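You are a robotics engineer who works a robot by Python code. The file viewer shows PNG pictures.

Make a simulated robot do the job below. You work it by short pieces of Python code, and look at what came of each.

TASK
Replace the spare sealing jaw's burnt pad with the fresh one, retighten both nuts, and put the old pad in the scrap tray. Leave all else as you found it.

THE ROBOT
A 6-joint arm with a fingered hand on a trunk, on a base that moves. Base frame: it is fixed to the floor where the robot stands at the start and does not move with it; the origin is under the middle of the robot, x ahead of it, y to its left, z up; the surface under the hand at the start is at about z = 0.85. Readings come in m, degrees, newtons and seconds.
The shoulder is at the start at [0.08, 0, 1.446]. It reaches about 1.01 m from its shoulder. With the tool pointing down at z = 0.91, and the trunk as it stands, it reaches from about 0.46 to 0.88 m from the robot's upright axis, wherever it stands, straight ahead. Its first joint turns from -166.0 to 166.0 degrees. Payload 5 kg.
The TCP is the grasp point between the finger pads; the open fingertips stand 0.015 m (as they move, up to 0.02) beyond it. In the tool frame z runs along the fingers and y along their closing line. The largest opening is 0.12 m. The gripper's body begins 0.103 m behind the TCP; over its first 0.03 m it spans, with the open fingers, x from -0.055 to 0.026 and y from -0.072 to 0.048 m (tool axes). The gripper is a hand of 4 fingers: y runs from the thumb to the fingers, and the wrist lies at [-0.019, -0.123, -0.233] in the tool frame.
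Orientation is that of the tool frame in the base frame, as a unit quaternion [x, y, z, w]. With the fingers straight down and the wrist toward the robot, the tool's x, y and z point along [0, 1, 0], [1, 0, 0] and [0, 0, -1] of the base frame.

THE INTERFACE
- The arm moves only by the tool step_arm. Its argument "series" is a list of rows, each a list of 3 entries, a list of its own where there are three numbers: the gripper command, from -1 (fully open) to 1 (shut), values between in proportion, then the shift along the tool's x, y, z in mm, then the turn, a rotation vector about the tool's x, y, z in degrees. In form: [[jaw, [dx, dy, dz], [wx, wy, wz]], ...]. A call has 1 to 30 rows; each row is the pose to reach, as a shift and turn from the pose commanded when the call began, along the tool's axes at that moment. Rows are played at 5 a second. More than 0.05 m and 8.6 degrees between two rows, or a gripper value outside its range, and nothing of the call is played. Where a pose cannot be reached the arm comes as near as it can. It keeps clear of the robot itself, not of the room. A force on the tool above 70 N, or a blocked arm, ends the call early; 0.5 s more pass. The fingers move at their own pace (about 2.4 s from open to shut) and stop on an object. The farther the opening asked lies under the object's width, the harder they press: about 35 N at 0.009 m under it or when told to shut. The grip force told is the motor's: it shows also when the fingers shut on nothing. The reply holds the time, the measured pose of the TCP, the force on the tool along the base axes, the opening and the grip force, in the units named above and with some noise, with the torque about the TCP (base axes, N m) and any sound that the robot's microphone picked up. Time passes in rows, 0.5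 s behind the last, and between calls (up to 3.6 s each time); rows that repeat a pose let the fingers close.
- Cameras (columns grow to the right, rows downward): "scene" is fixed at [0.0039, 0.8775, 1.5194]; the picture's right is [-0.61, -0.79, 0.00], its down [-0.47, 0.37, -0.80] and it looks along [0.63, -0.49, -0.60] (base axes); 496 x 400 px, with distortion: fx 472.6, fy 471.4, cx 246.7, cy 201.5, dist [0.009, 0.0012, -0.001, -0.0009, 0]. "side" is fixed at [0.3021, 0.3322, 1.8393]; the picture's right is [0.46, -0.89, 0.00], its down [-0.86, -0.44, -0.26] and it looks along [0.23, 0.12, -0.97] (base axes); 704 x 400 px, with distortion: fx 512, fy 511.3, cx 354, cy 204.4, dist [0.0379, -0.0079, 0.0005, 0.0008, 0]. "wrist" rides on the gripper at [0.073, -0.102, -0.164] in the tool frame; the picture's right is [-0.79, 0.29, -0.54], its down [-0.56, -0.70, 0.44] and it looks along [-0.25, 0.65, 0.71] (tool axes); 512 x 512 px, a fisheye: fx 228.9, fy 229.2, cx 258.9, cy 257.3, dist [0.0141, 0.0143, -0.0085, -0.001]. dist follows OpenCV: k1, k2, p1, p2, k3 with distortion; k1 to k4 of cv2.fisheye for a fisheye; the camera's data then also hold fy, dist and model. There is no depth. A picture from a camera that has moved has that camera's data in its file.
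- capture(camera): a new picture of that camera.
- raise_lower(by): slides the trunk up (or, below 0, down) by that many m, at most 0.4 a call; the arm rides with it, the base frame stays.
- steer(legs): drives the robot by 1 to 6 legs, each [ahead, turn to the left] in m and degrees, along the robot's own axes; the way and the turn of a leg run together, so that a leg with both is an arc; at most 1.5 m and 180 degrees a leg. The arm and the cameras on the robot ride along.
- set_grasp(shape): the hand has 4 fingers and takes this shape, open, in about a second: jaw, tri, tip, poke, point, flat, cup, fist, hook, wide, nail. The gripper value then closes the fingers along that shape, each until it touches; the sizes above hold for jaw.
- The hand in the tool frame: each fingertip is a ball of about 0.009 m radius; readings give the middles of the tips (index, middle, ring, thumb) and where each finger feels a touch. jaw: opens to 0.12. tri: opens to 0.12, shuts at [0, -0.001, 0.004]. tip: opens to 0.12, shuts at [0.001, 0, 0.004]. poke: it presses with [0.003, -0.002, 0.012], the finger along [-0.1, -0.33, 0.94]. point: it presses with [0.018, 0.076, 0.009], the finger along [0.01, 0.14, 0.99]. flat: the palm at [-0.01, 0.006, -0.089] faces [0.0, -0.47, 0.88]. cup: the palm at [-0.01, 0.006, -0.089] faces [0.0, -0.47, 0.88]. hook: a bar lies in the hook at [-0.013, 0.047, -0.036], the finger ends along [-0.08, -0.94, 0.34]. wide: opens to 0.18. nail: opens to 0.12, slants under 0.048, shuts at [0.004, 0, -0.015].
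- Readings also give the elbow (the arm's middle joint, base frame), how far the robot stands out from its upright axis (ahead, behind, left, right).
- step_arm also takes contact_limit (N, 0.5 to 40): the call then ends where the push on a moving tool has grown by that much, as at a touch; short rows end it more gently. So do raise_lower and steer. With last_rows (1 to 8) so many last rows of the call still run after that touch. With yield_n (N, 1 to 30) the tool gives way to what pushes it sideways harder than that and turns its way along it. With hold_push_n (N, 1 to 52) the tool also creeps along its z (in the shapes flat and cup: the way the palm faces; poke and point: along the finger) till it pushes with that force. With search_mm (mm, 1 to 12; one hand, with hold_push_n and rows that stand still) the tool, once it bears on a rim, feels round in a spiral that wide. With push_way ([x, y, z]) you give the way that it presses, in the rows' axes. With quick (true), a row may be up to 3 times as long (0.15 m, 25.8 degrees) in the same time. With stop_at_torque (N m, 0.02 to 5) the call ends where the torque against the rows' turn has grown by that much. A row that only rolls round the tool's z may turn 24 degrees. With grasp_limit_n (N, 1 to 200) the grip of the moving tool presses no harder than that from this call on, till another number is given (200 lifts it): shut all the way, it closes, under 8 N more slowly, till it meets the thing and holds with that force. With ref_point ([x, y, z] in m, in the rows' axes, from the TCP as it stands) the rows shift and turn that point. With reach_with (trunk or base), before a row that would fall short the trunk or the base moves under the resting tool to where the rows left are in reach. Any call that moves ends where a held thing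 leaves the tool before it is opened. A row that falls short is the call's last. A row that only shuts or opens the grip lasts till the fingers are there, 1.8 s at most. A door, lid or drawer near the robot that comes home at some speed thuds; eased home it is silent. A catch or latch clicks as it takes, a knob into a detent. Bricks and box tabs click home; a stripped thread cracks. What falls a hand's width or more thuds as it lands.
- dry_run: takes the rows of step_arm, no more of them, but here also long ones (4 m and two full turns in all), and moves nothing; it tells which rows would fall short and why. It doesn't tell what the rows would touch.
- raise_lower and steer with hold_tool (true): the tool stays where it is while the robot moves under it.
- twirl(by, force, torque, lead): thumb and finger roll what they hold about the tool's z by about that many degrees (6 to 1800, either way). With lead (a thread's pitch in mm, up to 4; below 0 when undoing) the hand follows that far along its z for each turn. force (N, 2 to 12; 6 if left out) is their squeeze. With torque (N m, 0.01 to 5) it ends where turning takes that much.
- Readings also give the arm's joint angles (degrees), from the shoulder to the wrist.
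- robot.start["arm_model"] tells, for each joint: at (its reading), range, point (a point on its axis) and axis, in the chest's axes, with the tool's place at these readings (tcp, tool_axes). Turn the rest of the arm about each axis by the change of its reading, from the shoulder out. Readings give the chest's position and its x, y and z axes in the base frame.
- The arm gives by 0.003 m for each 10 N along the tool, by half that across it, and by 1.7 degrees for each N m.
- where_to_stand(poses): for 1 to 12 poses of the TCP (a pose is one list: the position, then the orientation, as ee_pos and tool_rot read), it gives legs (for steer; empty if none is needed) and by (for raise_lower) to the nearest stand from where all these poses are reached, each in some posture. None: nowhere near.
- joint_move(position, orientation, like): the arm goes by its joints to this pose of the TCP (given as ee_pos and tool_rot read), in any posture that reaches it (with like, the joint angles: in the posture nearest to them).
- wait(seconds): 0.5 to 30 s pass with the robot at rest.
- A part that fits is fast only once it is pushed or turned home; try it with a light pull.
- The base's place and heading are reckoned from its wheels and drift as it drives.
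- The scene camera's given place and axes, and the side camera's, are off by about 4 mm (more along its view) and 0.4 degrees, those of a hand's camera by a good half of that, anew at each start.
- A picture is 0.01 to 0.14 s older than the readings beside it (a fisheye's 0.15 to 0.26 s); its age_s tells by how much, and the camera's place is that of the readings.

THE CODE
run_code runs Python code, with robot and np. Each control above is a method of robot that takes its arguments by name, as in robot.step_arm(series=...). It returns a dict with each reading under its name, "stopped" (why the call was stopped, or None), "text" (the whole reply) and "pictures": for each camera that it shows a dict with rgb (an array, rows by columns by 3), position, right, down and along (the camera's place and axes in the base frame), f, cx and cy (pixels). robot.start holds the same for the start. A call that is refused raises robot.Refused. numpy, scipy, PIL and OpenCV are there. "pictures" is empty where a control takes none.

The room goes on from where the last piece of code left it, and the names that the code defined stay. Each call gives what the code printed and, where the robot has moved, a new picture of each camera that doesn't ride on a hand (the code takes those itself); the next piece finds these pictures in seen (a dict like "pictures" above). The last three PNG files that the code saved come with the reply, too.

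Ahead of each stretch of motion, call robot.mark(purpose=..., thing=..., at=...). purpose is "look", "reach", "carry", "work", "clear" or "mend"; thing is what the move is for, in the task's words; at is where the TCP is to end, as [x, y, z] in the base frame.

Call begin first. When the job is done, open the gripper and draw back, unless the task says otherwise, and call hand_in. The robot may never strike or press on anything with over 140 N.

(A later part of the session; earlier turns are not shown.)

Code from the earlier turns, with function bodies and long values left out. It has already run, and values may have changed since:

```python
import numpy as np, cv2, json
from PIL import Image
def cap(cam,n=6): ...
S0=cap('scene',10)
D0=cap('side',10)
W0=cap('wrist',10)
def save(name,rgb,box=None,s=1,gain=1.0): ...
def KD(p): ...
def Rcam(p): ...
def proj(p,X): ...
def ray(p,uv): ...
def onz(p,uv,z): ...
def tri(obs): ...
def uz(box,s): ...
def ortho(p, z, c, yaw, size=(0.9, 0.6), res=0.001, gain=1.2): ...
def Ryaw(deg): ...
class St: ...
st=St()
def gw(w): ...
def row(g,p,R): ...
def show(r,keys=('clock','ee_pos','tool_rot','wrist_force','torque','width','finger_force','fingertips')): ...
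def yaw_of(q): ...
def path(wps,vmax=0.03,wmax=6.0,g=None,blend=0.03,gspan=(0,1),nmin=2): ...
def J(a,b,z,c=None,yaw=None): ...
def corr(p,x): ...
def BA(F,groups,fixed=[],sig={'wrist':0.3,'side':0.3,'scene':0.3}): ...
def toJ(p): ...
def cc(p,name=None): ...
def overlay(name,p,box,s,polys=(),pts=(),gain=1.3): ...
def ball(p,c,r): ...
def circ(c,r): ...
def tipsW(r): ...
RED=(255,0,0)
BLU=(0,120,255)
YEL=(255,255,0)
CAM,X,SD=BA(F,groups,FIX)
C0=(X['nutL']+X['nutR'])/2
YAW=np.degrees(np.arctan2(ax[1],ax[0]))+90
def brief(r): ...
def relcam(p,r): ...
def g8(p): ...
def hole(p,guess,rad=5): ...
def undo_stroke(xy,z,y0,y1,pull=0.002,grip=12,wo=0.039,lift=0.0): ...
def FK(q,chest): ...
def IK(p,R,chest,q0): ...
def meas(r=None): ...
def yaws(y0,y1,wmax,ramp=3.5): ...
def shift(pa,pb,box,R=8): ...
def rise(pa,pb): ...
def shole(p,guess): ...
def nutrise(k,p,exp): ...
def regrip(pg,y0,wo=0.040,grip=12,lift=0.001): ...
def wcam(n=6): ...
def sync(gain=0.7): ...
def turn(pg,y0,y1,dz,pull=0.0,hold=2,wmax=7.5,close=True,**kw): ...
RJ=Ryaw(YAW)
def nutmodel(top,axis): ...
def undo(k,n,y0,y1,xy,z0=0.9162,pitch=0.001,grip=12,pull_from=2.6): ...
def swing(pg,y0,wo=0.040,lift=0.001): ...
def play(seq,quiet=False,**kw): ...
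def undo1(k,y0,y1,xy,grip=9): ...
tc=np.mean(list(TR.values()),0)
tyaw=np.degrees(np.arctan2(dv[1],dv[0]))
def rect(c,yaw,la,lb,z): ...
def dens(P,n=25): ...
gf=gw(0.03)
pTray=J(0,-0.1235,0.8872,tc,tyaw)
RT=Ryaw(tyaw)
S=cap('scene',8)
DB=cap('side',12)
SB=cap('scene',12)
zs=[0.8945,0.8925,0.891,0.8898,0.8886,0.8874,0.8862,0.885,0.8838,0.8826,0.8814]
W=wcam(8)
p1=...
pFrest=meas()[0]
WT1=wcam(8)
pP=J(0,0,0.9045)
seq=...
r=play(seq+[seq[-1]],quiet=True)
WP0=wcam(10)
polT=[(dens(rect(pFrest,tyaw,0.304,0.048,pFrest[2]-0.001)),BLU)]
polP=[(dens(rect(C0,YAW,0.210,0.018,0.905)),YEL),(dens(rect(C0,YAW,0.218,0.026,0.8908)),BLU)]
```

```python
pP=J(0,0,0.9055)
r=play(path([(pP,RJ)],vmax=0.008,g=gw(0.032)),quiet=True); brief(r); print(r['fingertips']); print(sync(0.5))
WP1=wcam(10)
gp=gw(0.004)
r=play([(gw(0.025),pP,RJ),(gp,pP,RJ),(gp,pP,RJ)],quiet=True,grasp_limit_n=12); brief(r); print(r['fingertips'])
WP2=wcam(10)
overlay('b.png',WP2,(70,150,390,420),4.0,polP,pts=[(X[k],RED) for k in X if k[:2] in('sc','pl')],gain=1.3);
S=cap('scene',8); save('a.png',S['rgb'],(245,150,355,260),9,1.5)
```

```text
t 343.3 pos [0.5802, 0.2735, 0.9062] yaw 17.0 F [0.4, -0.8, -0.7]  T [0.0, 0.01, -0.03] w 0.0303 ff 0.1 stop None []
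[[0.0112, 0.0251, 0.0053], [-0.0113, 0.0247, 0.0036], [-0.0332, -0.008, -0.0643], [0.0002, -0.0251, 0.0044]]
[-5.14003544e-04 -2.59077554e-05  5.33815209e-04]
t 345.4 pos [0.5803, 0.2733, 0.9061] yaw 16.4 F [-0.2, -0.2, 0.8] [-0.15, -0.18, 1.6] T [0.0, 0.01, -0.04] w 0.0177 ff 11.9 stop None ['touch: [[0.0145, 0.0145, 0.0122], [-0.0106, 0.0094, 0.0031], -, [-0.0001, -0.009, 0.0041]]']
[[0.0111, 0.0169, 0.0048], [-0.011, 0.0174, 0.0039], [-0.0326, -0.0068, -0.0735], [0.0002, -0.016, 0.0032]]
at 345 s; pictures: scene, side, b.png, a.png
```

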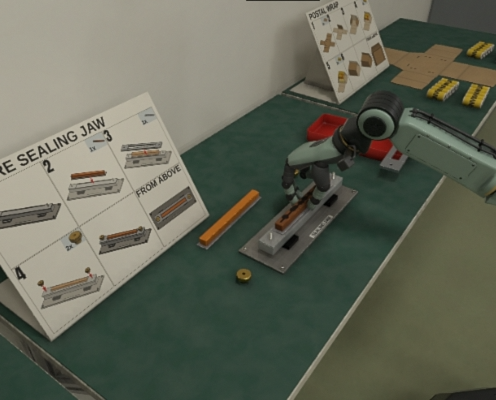

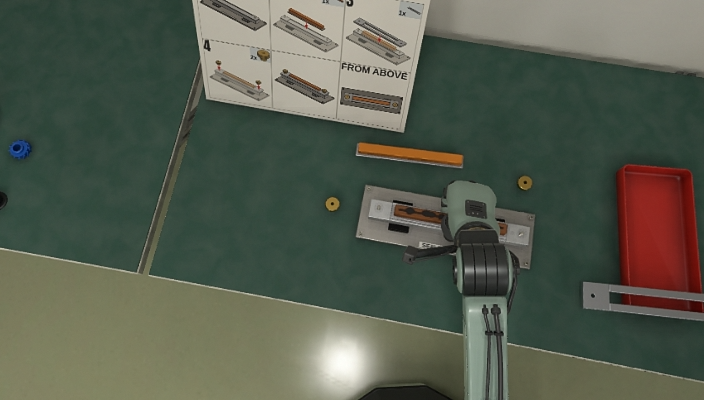

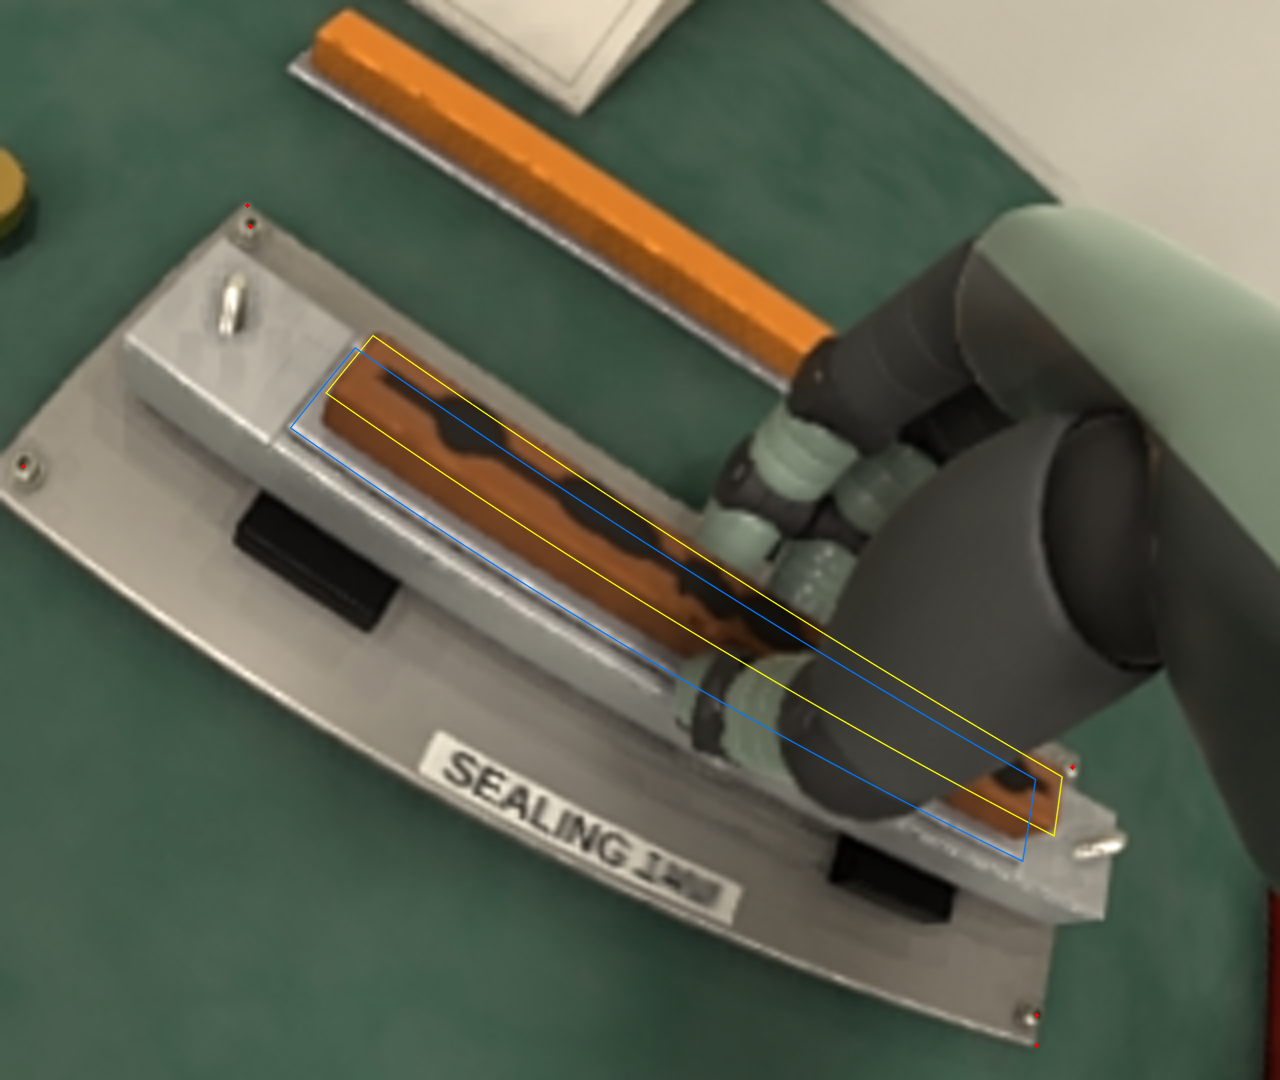

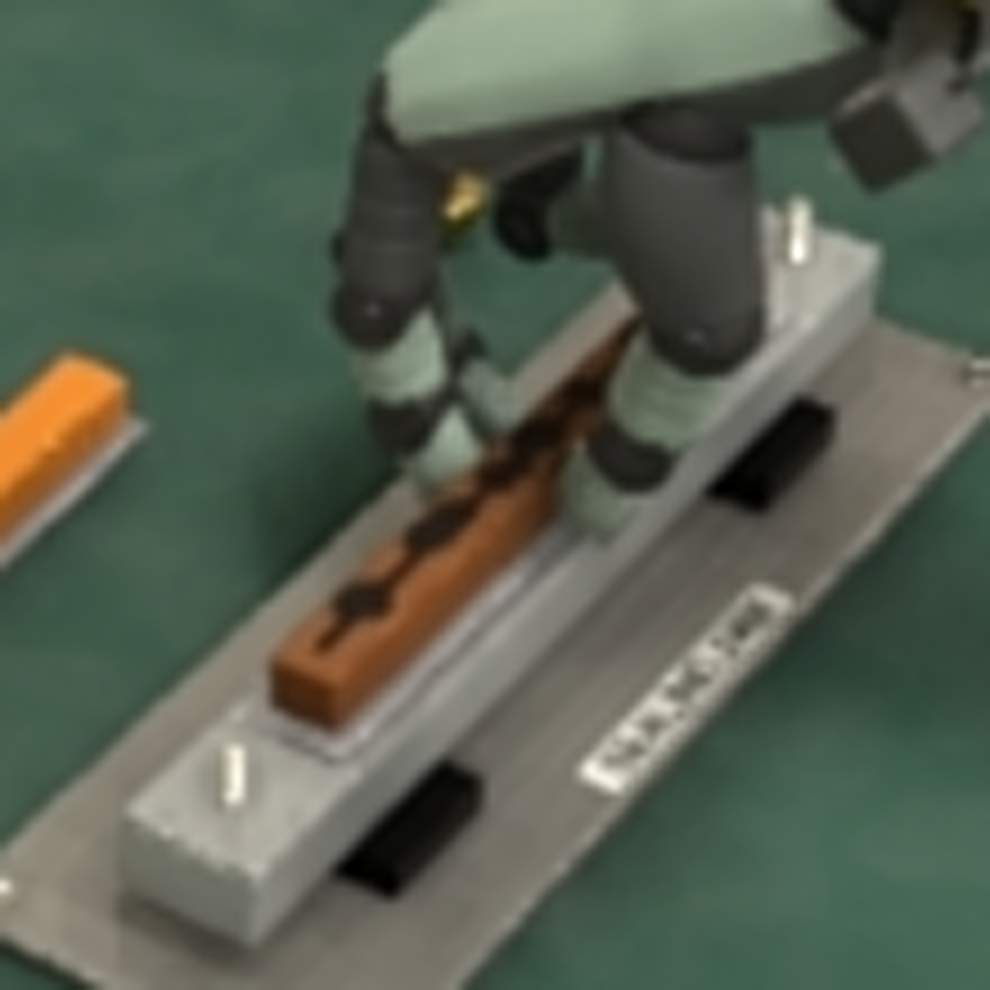

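```python
pScrap=J(-0.001,0.020,0.870,tc,tyaw); RS=Ryaw(tyaw-90)
robot.mark(purpose='carry',thing='burnt pad (to the scrap tray)',at=list(pScrap))
seq=[(gp,pP+[0,0,dz],RJ) for dz in (0.001,0.003,0.006,0.010,0.015,0.020,0.025)]
r=play(seq,quiet=True,contact_limit=10); brief(r); print(r['fingertips'])
WP3=wcam(10)
polH=[(dens(rect(C0,YAW,0.210,0.018,0.93)),YEL),(dens(rect(C0,YAW,0.218,0.026,0.9158)),BLU)]
overlay('b.png',WP3,(70,150,390,420),4.0,polH,pts=[(X[k],RED) for k in X if k[:2] in('sc','pl')],gain=1.3);
assert not r['stopped'] and r['width']>0.012
seq=path([(J(0.01,0,0.962),Ryaw(YAW-2)),(np.r_[pScrap[:2],0.955],RS),(np.r_[pScrap[:2],0.912],RS)],vmax=0.034,wmax=8,g=gp,blend=0.035)
print(len(seq), robot.dry_run(series=[row(*x) for x in seq])['text'])
r=play(seq+[seq[-1]],quiet=True); brief(r); print(sync(0.5))
W=wcam(8)
polT=[(dens(rect(tc,tyaw,0.130,0.283,tc[2])),YEL),(dens(rect(W['tp'],tyaw-90,0.218,0.026,0.868)),BLU)]
overlay('a.png',W,(40,110,440,440),3.0,polT,gain=1.3);
S=cap('scene',8); S['name']='scene'; overlay('c.png',cc(S),(295,70,460,200),7,polT,gain=1.5);
```

```text
t 347.1 pos [0.5813, 0.2712, 0.9305] yaw 16.6 F [-0.8, -0.2, -1.2]  T [0.03, -0.01, -0.02] w 0.0169 ff 11.6 stop None ['touch: [[0.0112, 0.0105, 0.0037], [-0.0114, 0.0103, 0.004], -, [0.0005, -0.0088, 0.003]]']
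[[0.0108, 0.0173, 0.0041], [-0.0111, 0.0185, 0.004], [-0.0331, -0.0052, -0.0775], [0.0002, -0.016, 0.0032]]
19 every row is in reach
fingertips at the last pose, as now bent (base frame): [[0.774, -0.099, 0.907], [0.754, -0.108, 0.907], [0.725, -0.095, 0.988], [0.752, -0.072, 0.908]]
t 351.3 pos [0.7582, -0.0866, 0.9117] yaw -68.8 F [0.9, -0.5, 0.2]  T [-0.01, 0.04, 0.02] w 0.0169 ff 12.1 stop None ['touch: [[0.0117, 0.0108, 0.0044], [-0.0126, 0.0111, 0.0034], -, [-0.0008, -0.0091, 0.0039]]']
[-4.15308697e-04 -9.67131407e-05 -8.29788663e-04]
at 351 s; pictures: scene, side, b.png, a.png, c.png
```

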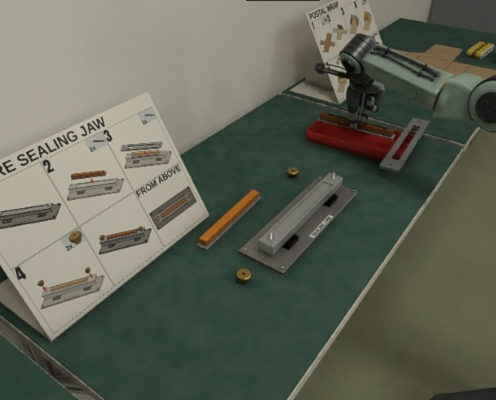

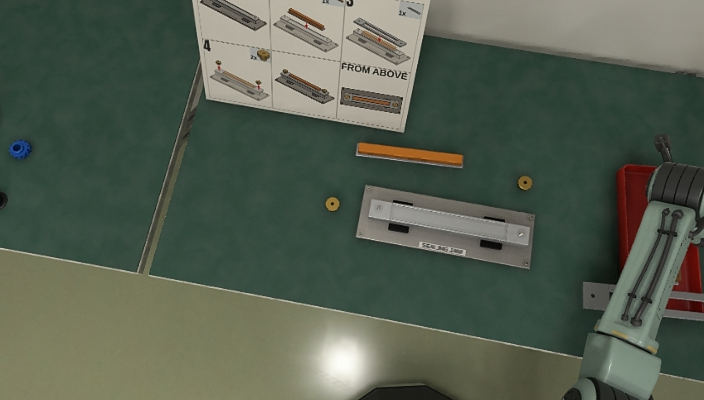

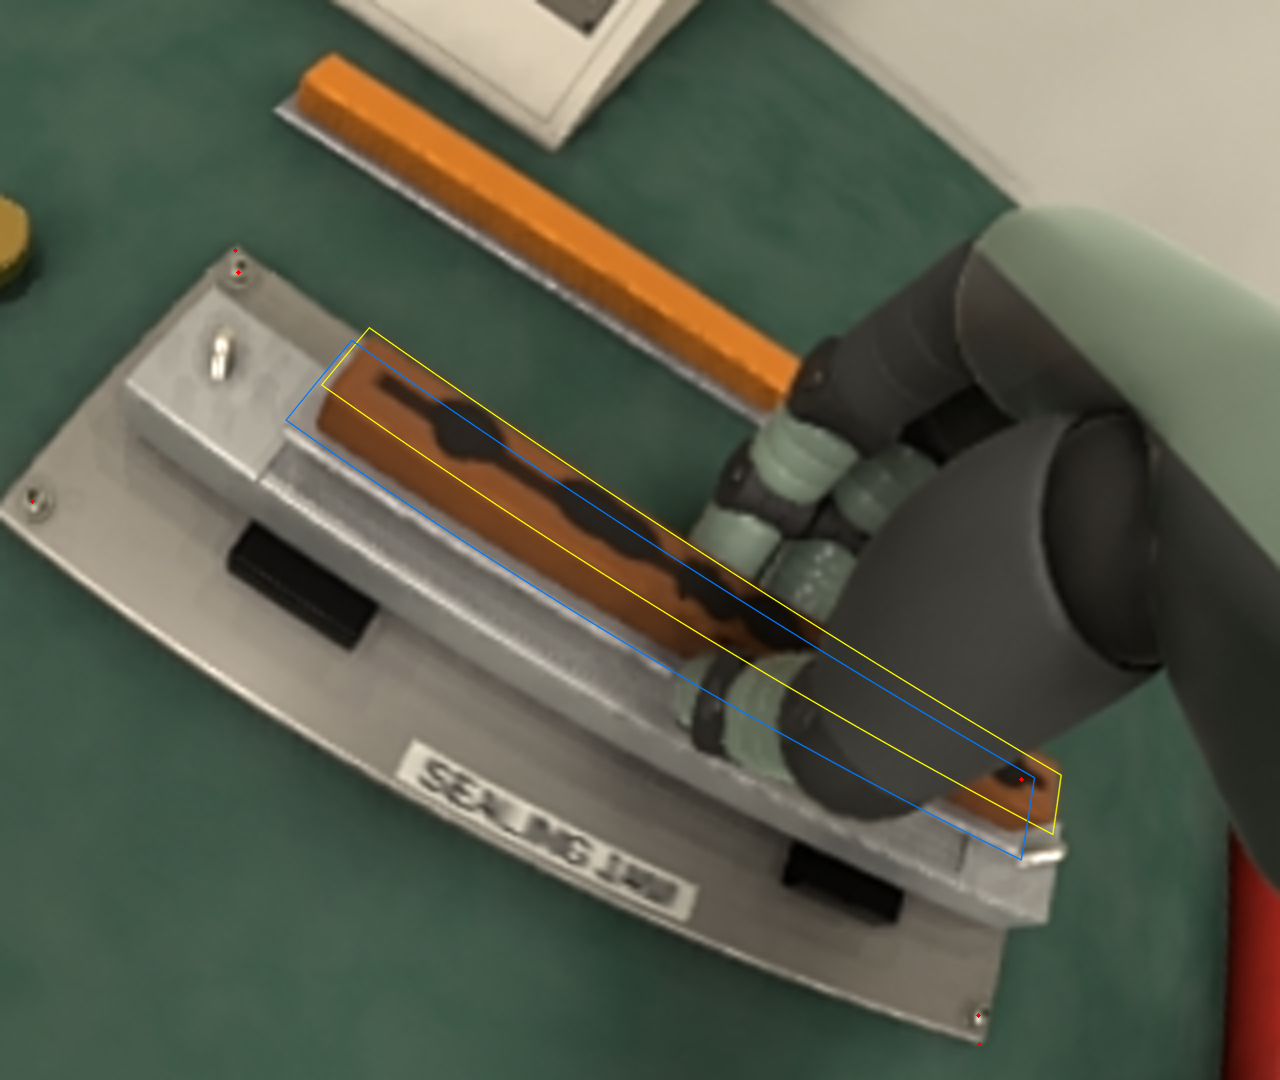

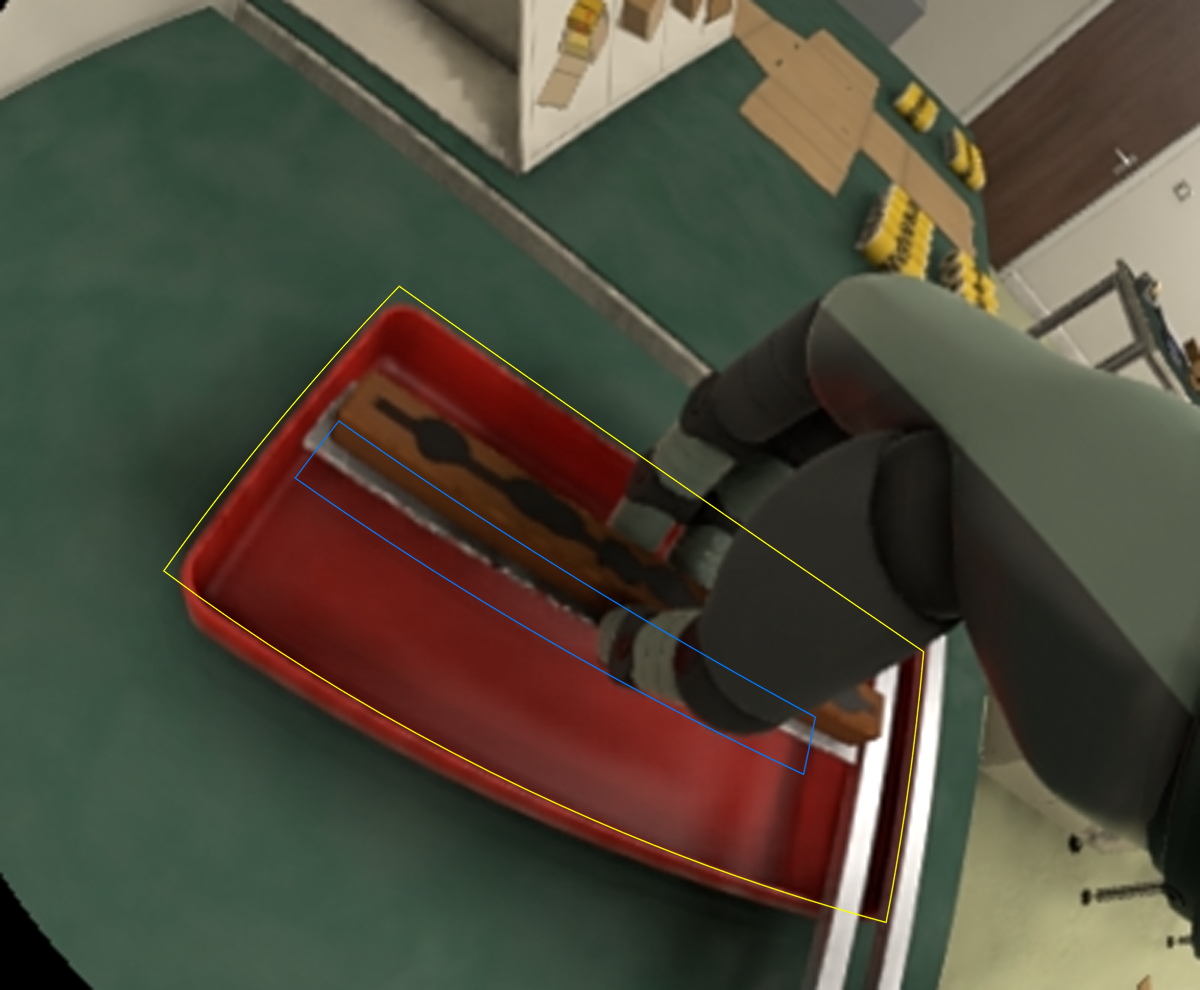

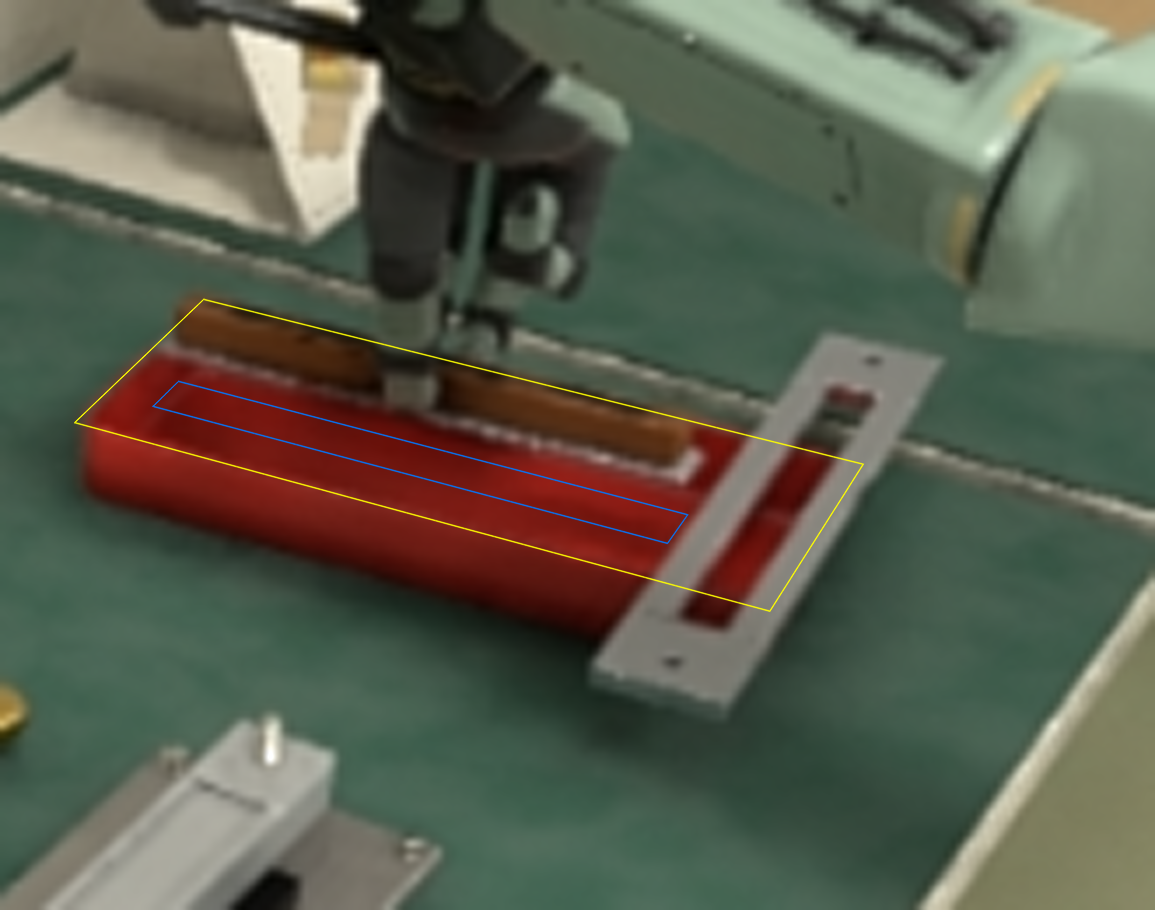

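```python
DC=cap('side',12); DC['name']='side'; SC=cap('scene',12); SC['name']='scene'
pScrap=J(-0.002,0.018,0.870,tc,tyaw)
zs=[0.908,0.903,0.898,0.893,0.888,0.883,0.879,0.876,0.874,0.8725,0.871,0.8698,0.8686,0.8674,0.8662,0.865,0.8638]
r=play([(gp,np.r_[pScrap[:2],z],RS) for z in zs],quiet=True,contact_limit=3.0); brief(r)
W=wcam(6); save('a.png',W['rgb'],(40,110,440,440),3,1.5)
save('c.png',DC['rgb'],(350,175,550,280),7,1.2)
save('b.png',SC['rgb'],(230,160,370,285),8,1.4)
```

```text
t 354.6 pos [0.7556, -0.0868, 0.8705] yaw -68.7 F [0.9, -0.1, -0.1]  T [-0.04, 0.0, 0.0] w 0.018 ff 12.2 stop stopped in row 14: the force on the tool changed by as much as was asked; the commanded pose now lies on the row's line, as far along as the tool got ['touch: [[0.0128, 0.0098, 0.0043], [-0.0123, 0.0112, 0.0046], -, [-0.0003, -0.0092, 0.0027]]', "stopped in row 14: the force on the tool changed by as much as was asked; the commanded pose now lies on the row's line, as far along as the tool got"]
at 355 s; pictures: scene, side, a.png, c.png, b.png
```

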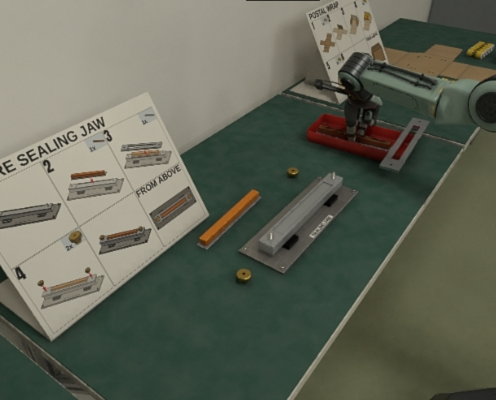

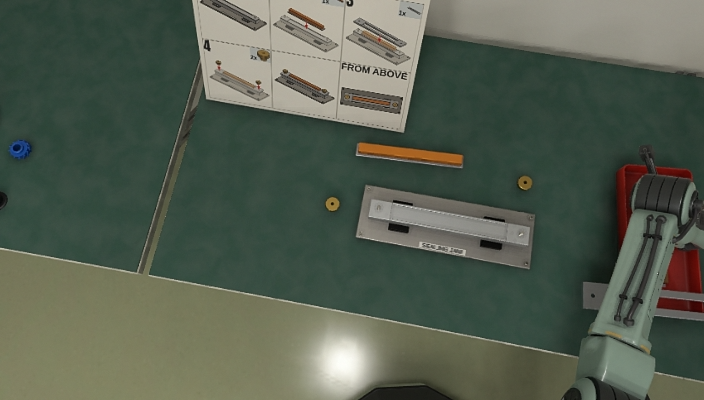

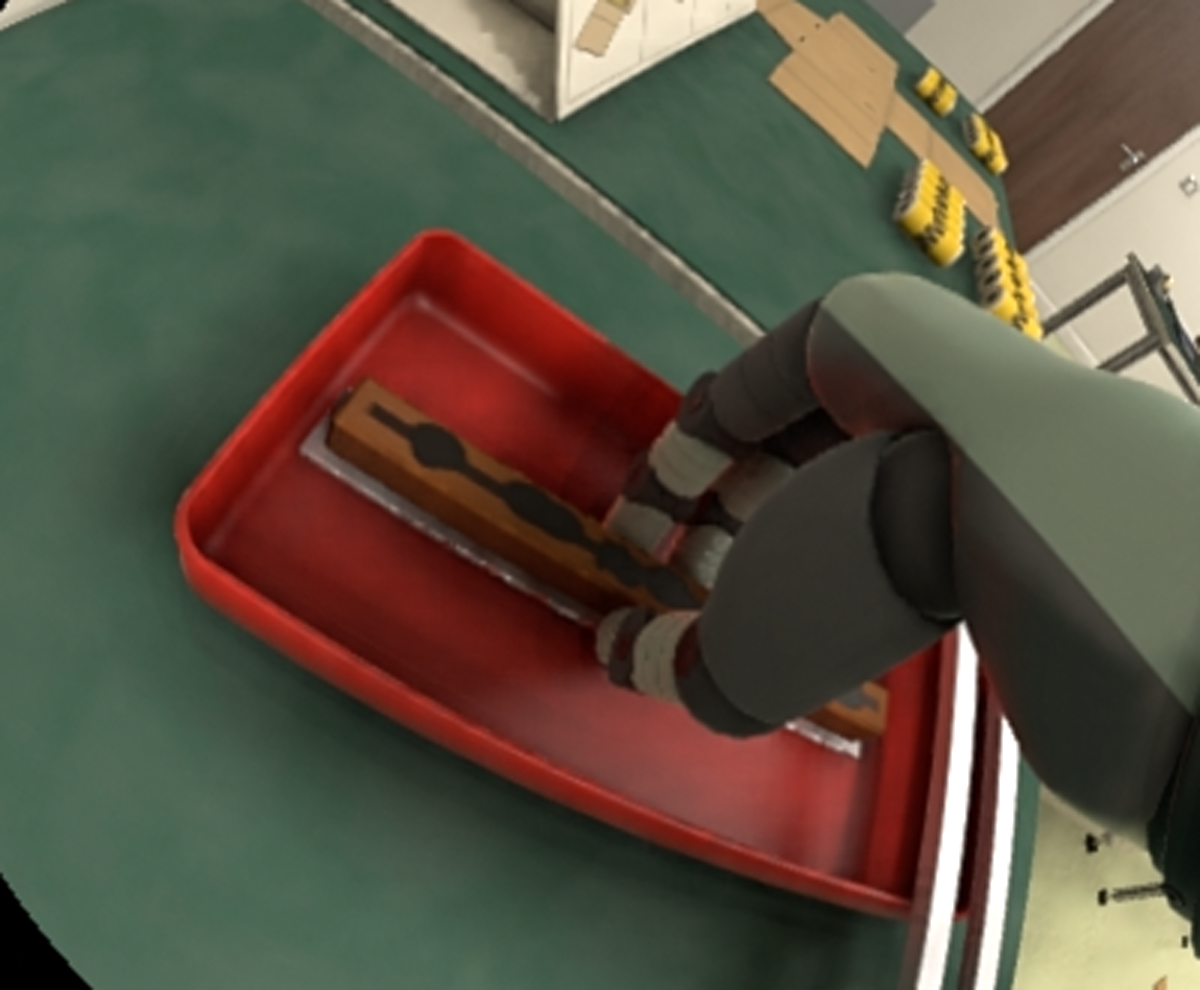

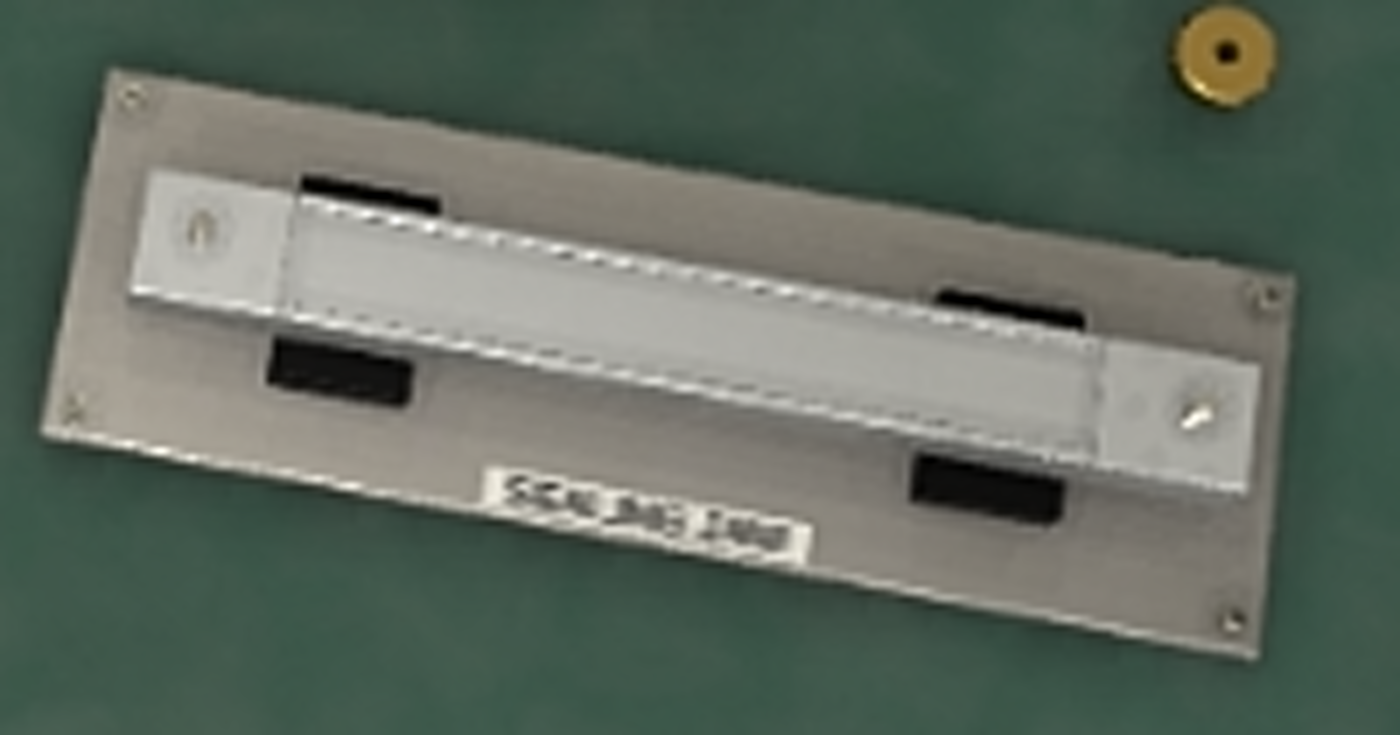

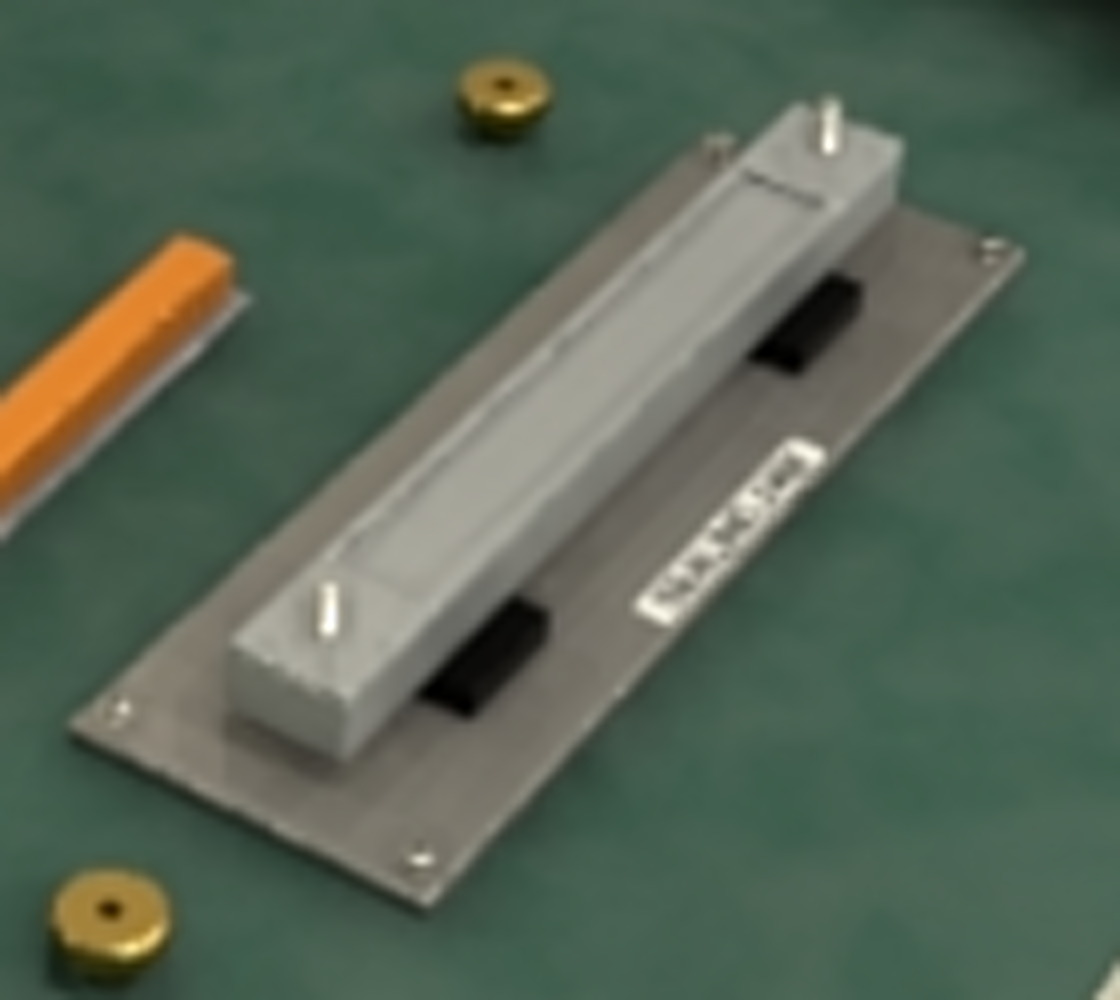

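```python
cb,e=tri([(cc(D0),np.array([404.,132.])),(cc(S0),np.array([208.5,215.])),(cc(W0),np.array([88.,243.5]))]); print(np.round(toJ(cb)*1000),e)
ct,e=tri([(cc(S0),np.array([147.,91.5])),(cc(W0),np.array([157.,57.]))]); print(np.round(toJ(ct)*1000),e)
nc=np.mean([X[k] for k in('newFL','newNL','newFR','newNR')],0); dv=X['newFR']+X['newNR']-X['newFL']-X['newNL']; nyaw=np.degrees(np.arctan2(dv[1],dv[0]))+90
print(nc,nyaw,toJ(nc))
robot.mark(purpose='clear',thing='burnt pad',at=[float(st.p[0]),float(st.p[1]),0.95])
p1=st.p.copy()
r=play([(gw(0.024),p1,st.R),(gw(0.036),p1,st.R)],quiet=True); brief(r); print(sync(0.5))
W=wcam(4); save('a.png',W['rgb'],(40,110,440,440),2.5,1.5)
RN=Ryaw(nyaw); pN=np.r_[nc[:2],0.8675]
robot.mark(purpose='reach',thing='fresh pad',at=list(pN))
seq=path([(np.r_[p1[:2],0.955],Ryaw(tyaw-90+2)),(np.r_[nc[:2],0.955],RN),(np.r_[nc[:2],0.892],RN)],vmax=0.036,wmax=8,g=gw(0.038),blend=0.04)
print(len(seq), robot.dry_run(series=[row(*x) for x in seq])['text'])
r=play(seq+[seq[-1]],quiet=True); brief(r); print(sync(0.5))
WN0=wcam(10)
polN=[(dens(rect(nc,nyaw,0.210,0.018,0.8665)),YEL),(dens(rect(nc,nyaw,0.218,0.026,0.851)),BLU)]
overlay('b.png',WN0,(70,150,390,420),4.0,polN,pts=[(X[k],RED) for k in X if k[:2] in('sc','pl')],gain=1.3);
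```

```text
[-111.  182.  851.] [array([-0.3, -0.1]), array([ 0.1, -0.1]), array([0.2, 0.2])]
[-113.  331. 1113.] [array([-0.1, -0.5]), array([-0.4,  0.5])]
[0.68231521 0.39926122 0.86641226] 19.566153318437443 [-0.09183251  0.13349155  0.86641226]
t 356.5 pos [0.7556, -0.0868, 0.8705] yaw -68.7 F [-0.3, 0.0, 0.0] [-0.04, 0.21, -0.08] T [-0.02, 0.0, 0.0] w 0.037 ff 0.1 stop None []
[-4.04467870e-06 -2.56752581e-05 -1.70694414e-05]
23 every row is in reach
fingertips at the last pose, as now bent (base frame): [[0.702, 0.418, 0.887], [0.71, 0.397, 0.887], [0.684, 0.365, 0.958], [0.654, 0.389, 0.889]]
t 361.5 pos [0.6795, 0.3978, 0.8912] yaw 19.8 F [-0.1, -0.7, 0.4]  T [0.01, 0.0, 0.02] w 0.0363 ff 0.0 stop None []
[-0.00285035 -0.00129885 -0.00104462]
at 362 s; pictures: scene, side, a.png, b.png
```

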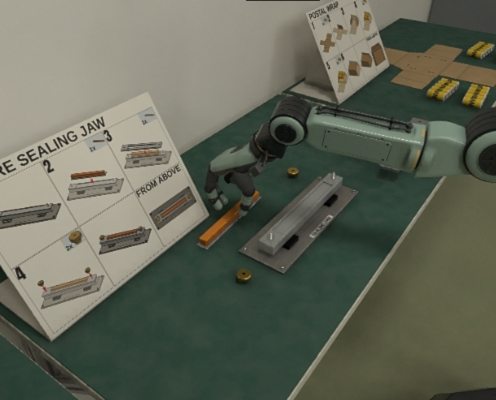

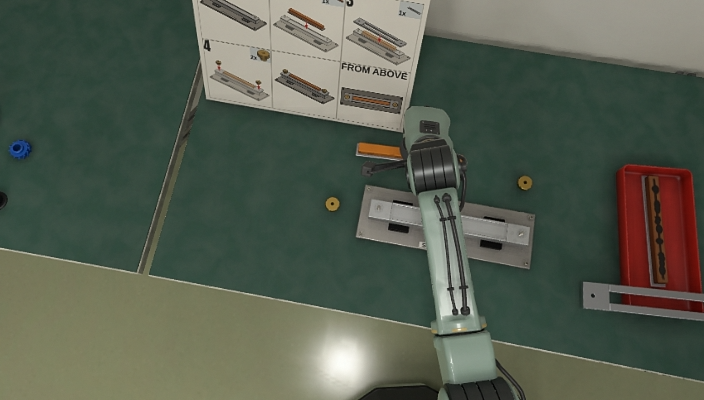

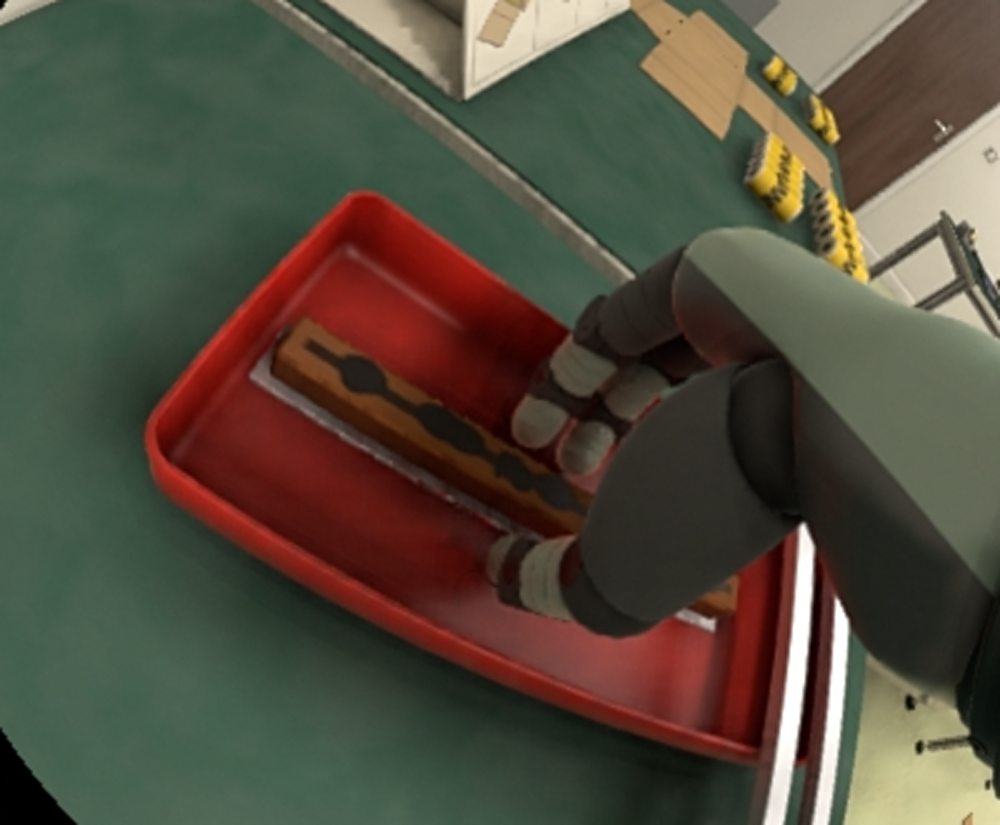

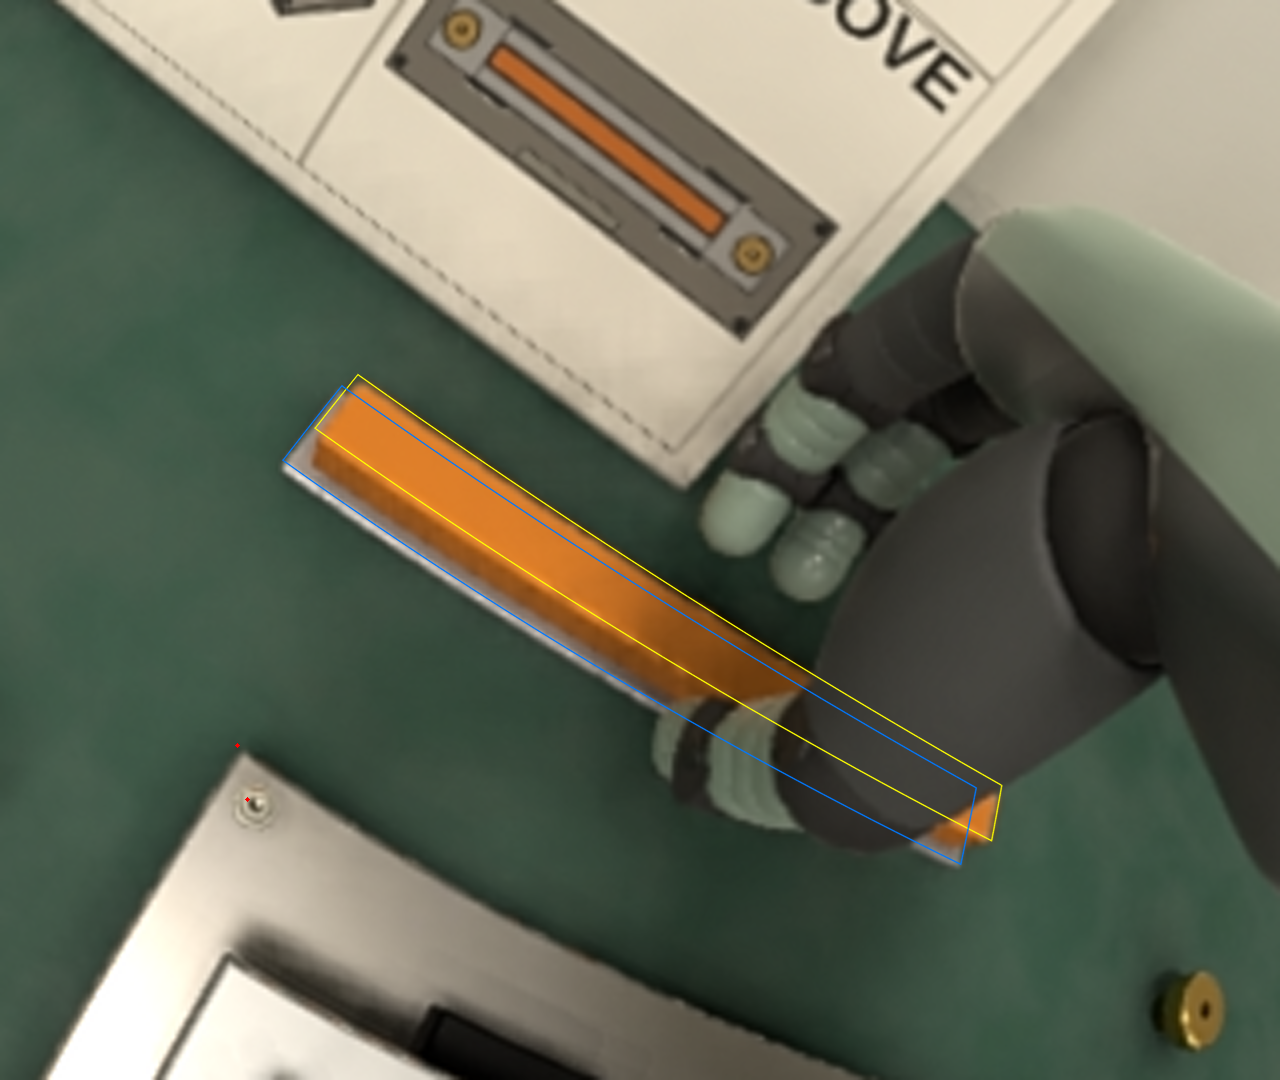

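```python
print(sync(0.7))
pN=np.r_[nc[:2]+np.array([-0.0005,-0.0005]),0.8678]
r=play(path([(pN,RN)],vmax=0.008,g=gw(0.031)),quiet=True); brief(r); print(r['fingertips']); print(sync(0.5))
WN1=wcam(10)
r=play([(gw(0.024),pN,RN),(gp,pN,RN),(gp,pN,RN)],quiet=True,grasp_limit_n=11); brief(r); print(r['fingertips'])
WN2=wcam(10)
a1=overlay(None,WN1,(120,210,360,380),5.0,polN,gain=1.3); a2=overlay(None,WN2,(120,210,360,380),5.0,polN,gain=1.3)
Image.fromarray(a1).save('a.png'); Image.fromarray(a2).save('b.png')
```

```text
[-0.00142518 -0.00064942 -0.00052231]
t 362.8 pos [0.6829, 0.4013, 0.869] yaw 19.6 F [0.2, 0.0, 0.0]  T [-0.01, 0.0, -0.01] w 0.0321 ff 0.0 stop None []
[[0.0114, 0.0253, 0.0042], [-0.0114, 0.0246, 0.0031], [-0.0329, -0.008, -0.0659], [0.0001, -0.0246, 0.0027]]
[0.00174108 0.00264451 0.00194833]
t 364.5 pos [0.6829, 0.3989, 0.8679] yaw 19.8 F [-1.0, 0.4, 0.2] [-0.08, -0.23, 0.13] T [0.02, 0.0, 0.06] w 0.0143 ff 10.2 stop None ['touch: [[0.0116, 0.0085, 0.0052], [-0.0111, 0.0089, 0.0057], -, [-0.0004, -0.01, 0.0041]]']
[[0.0112, 0.0161, 0.0051], [-0.0116, 0.0154, 0.0051], [-0.0322, -0.0083, -0.0695], [-0.0004, -0.0167, 0.0036]]
at 364 s; pictures: scene, side, a.png, b.png
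```

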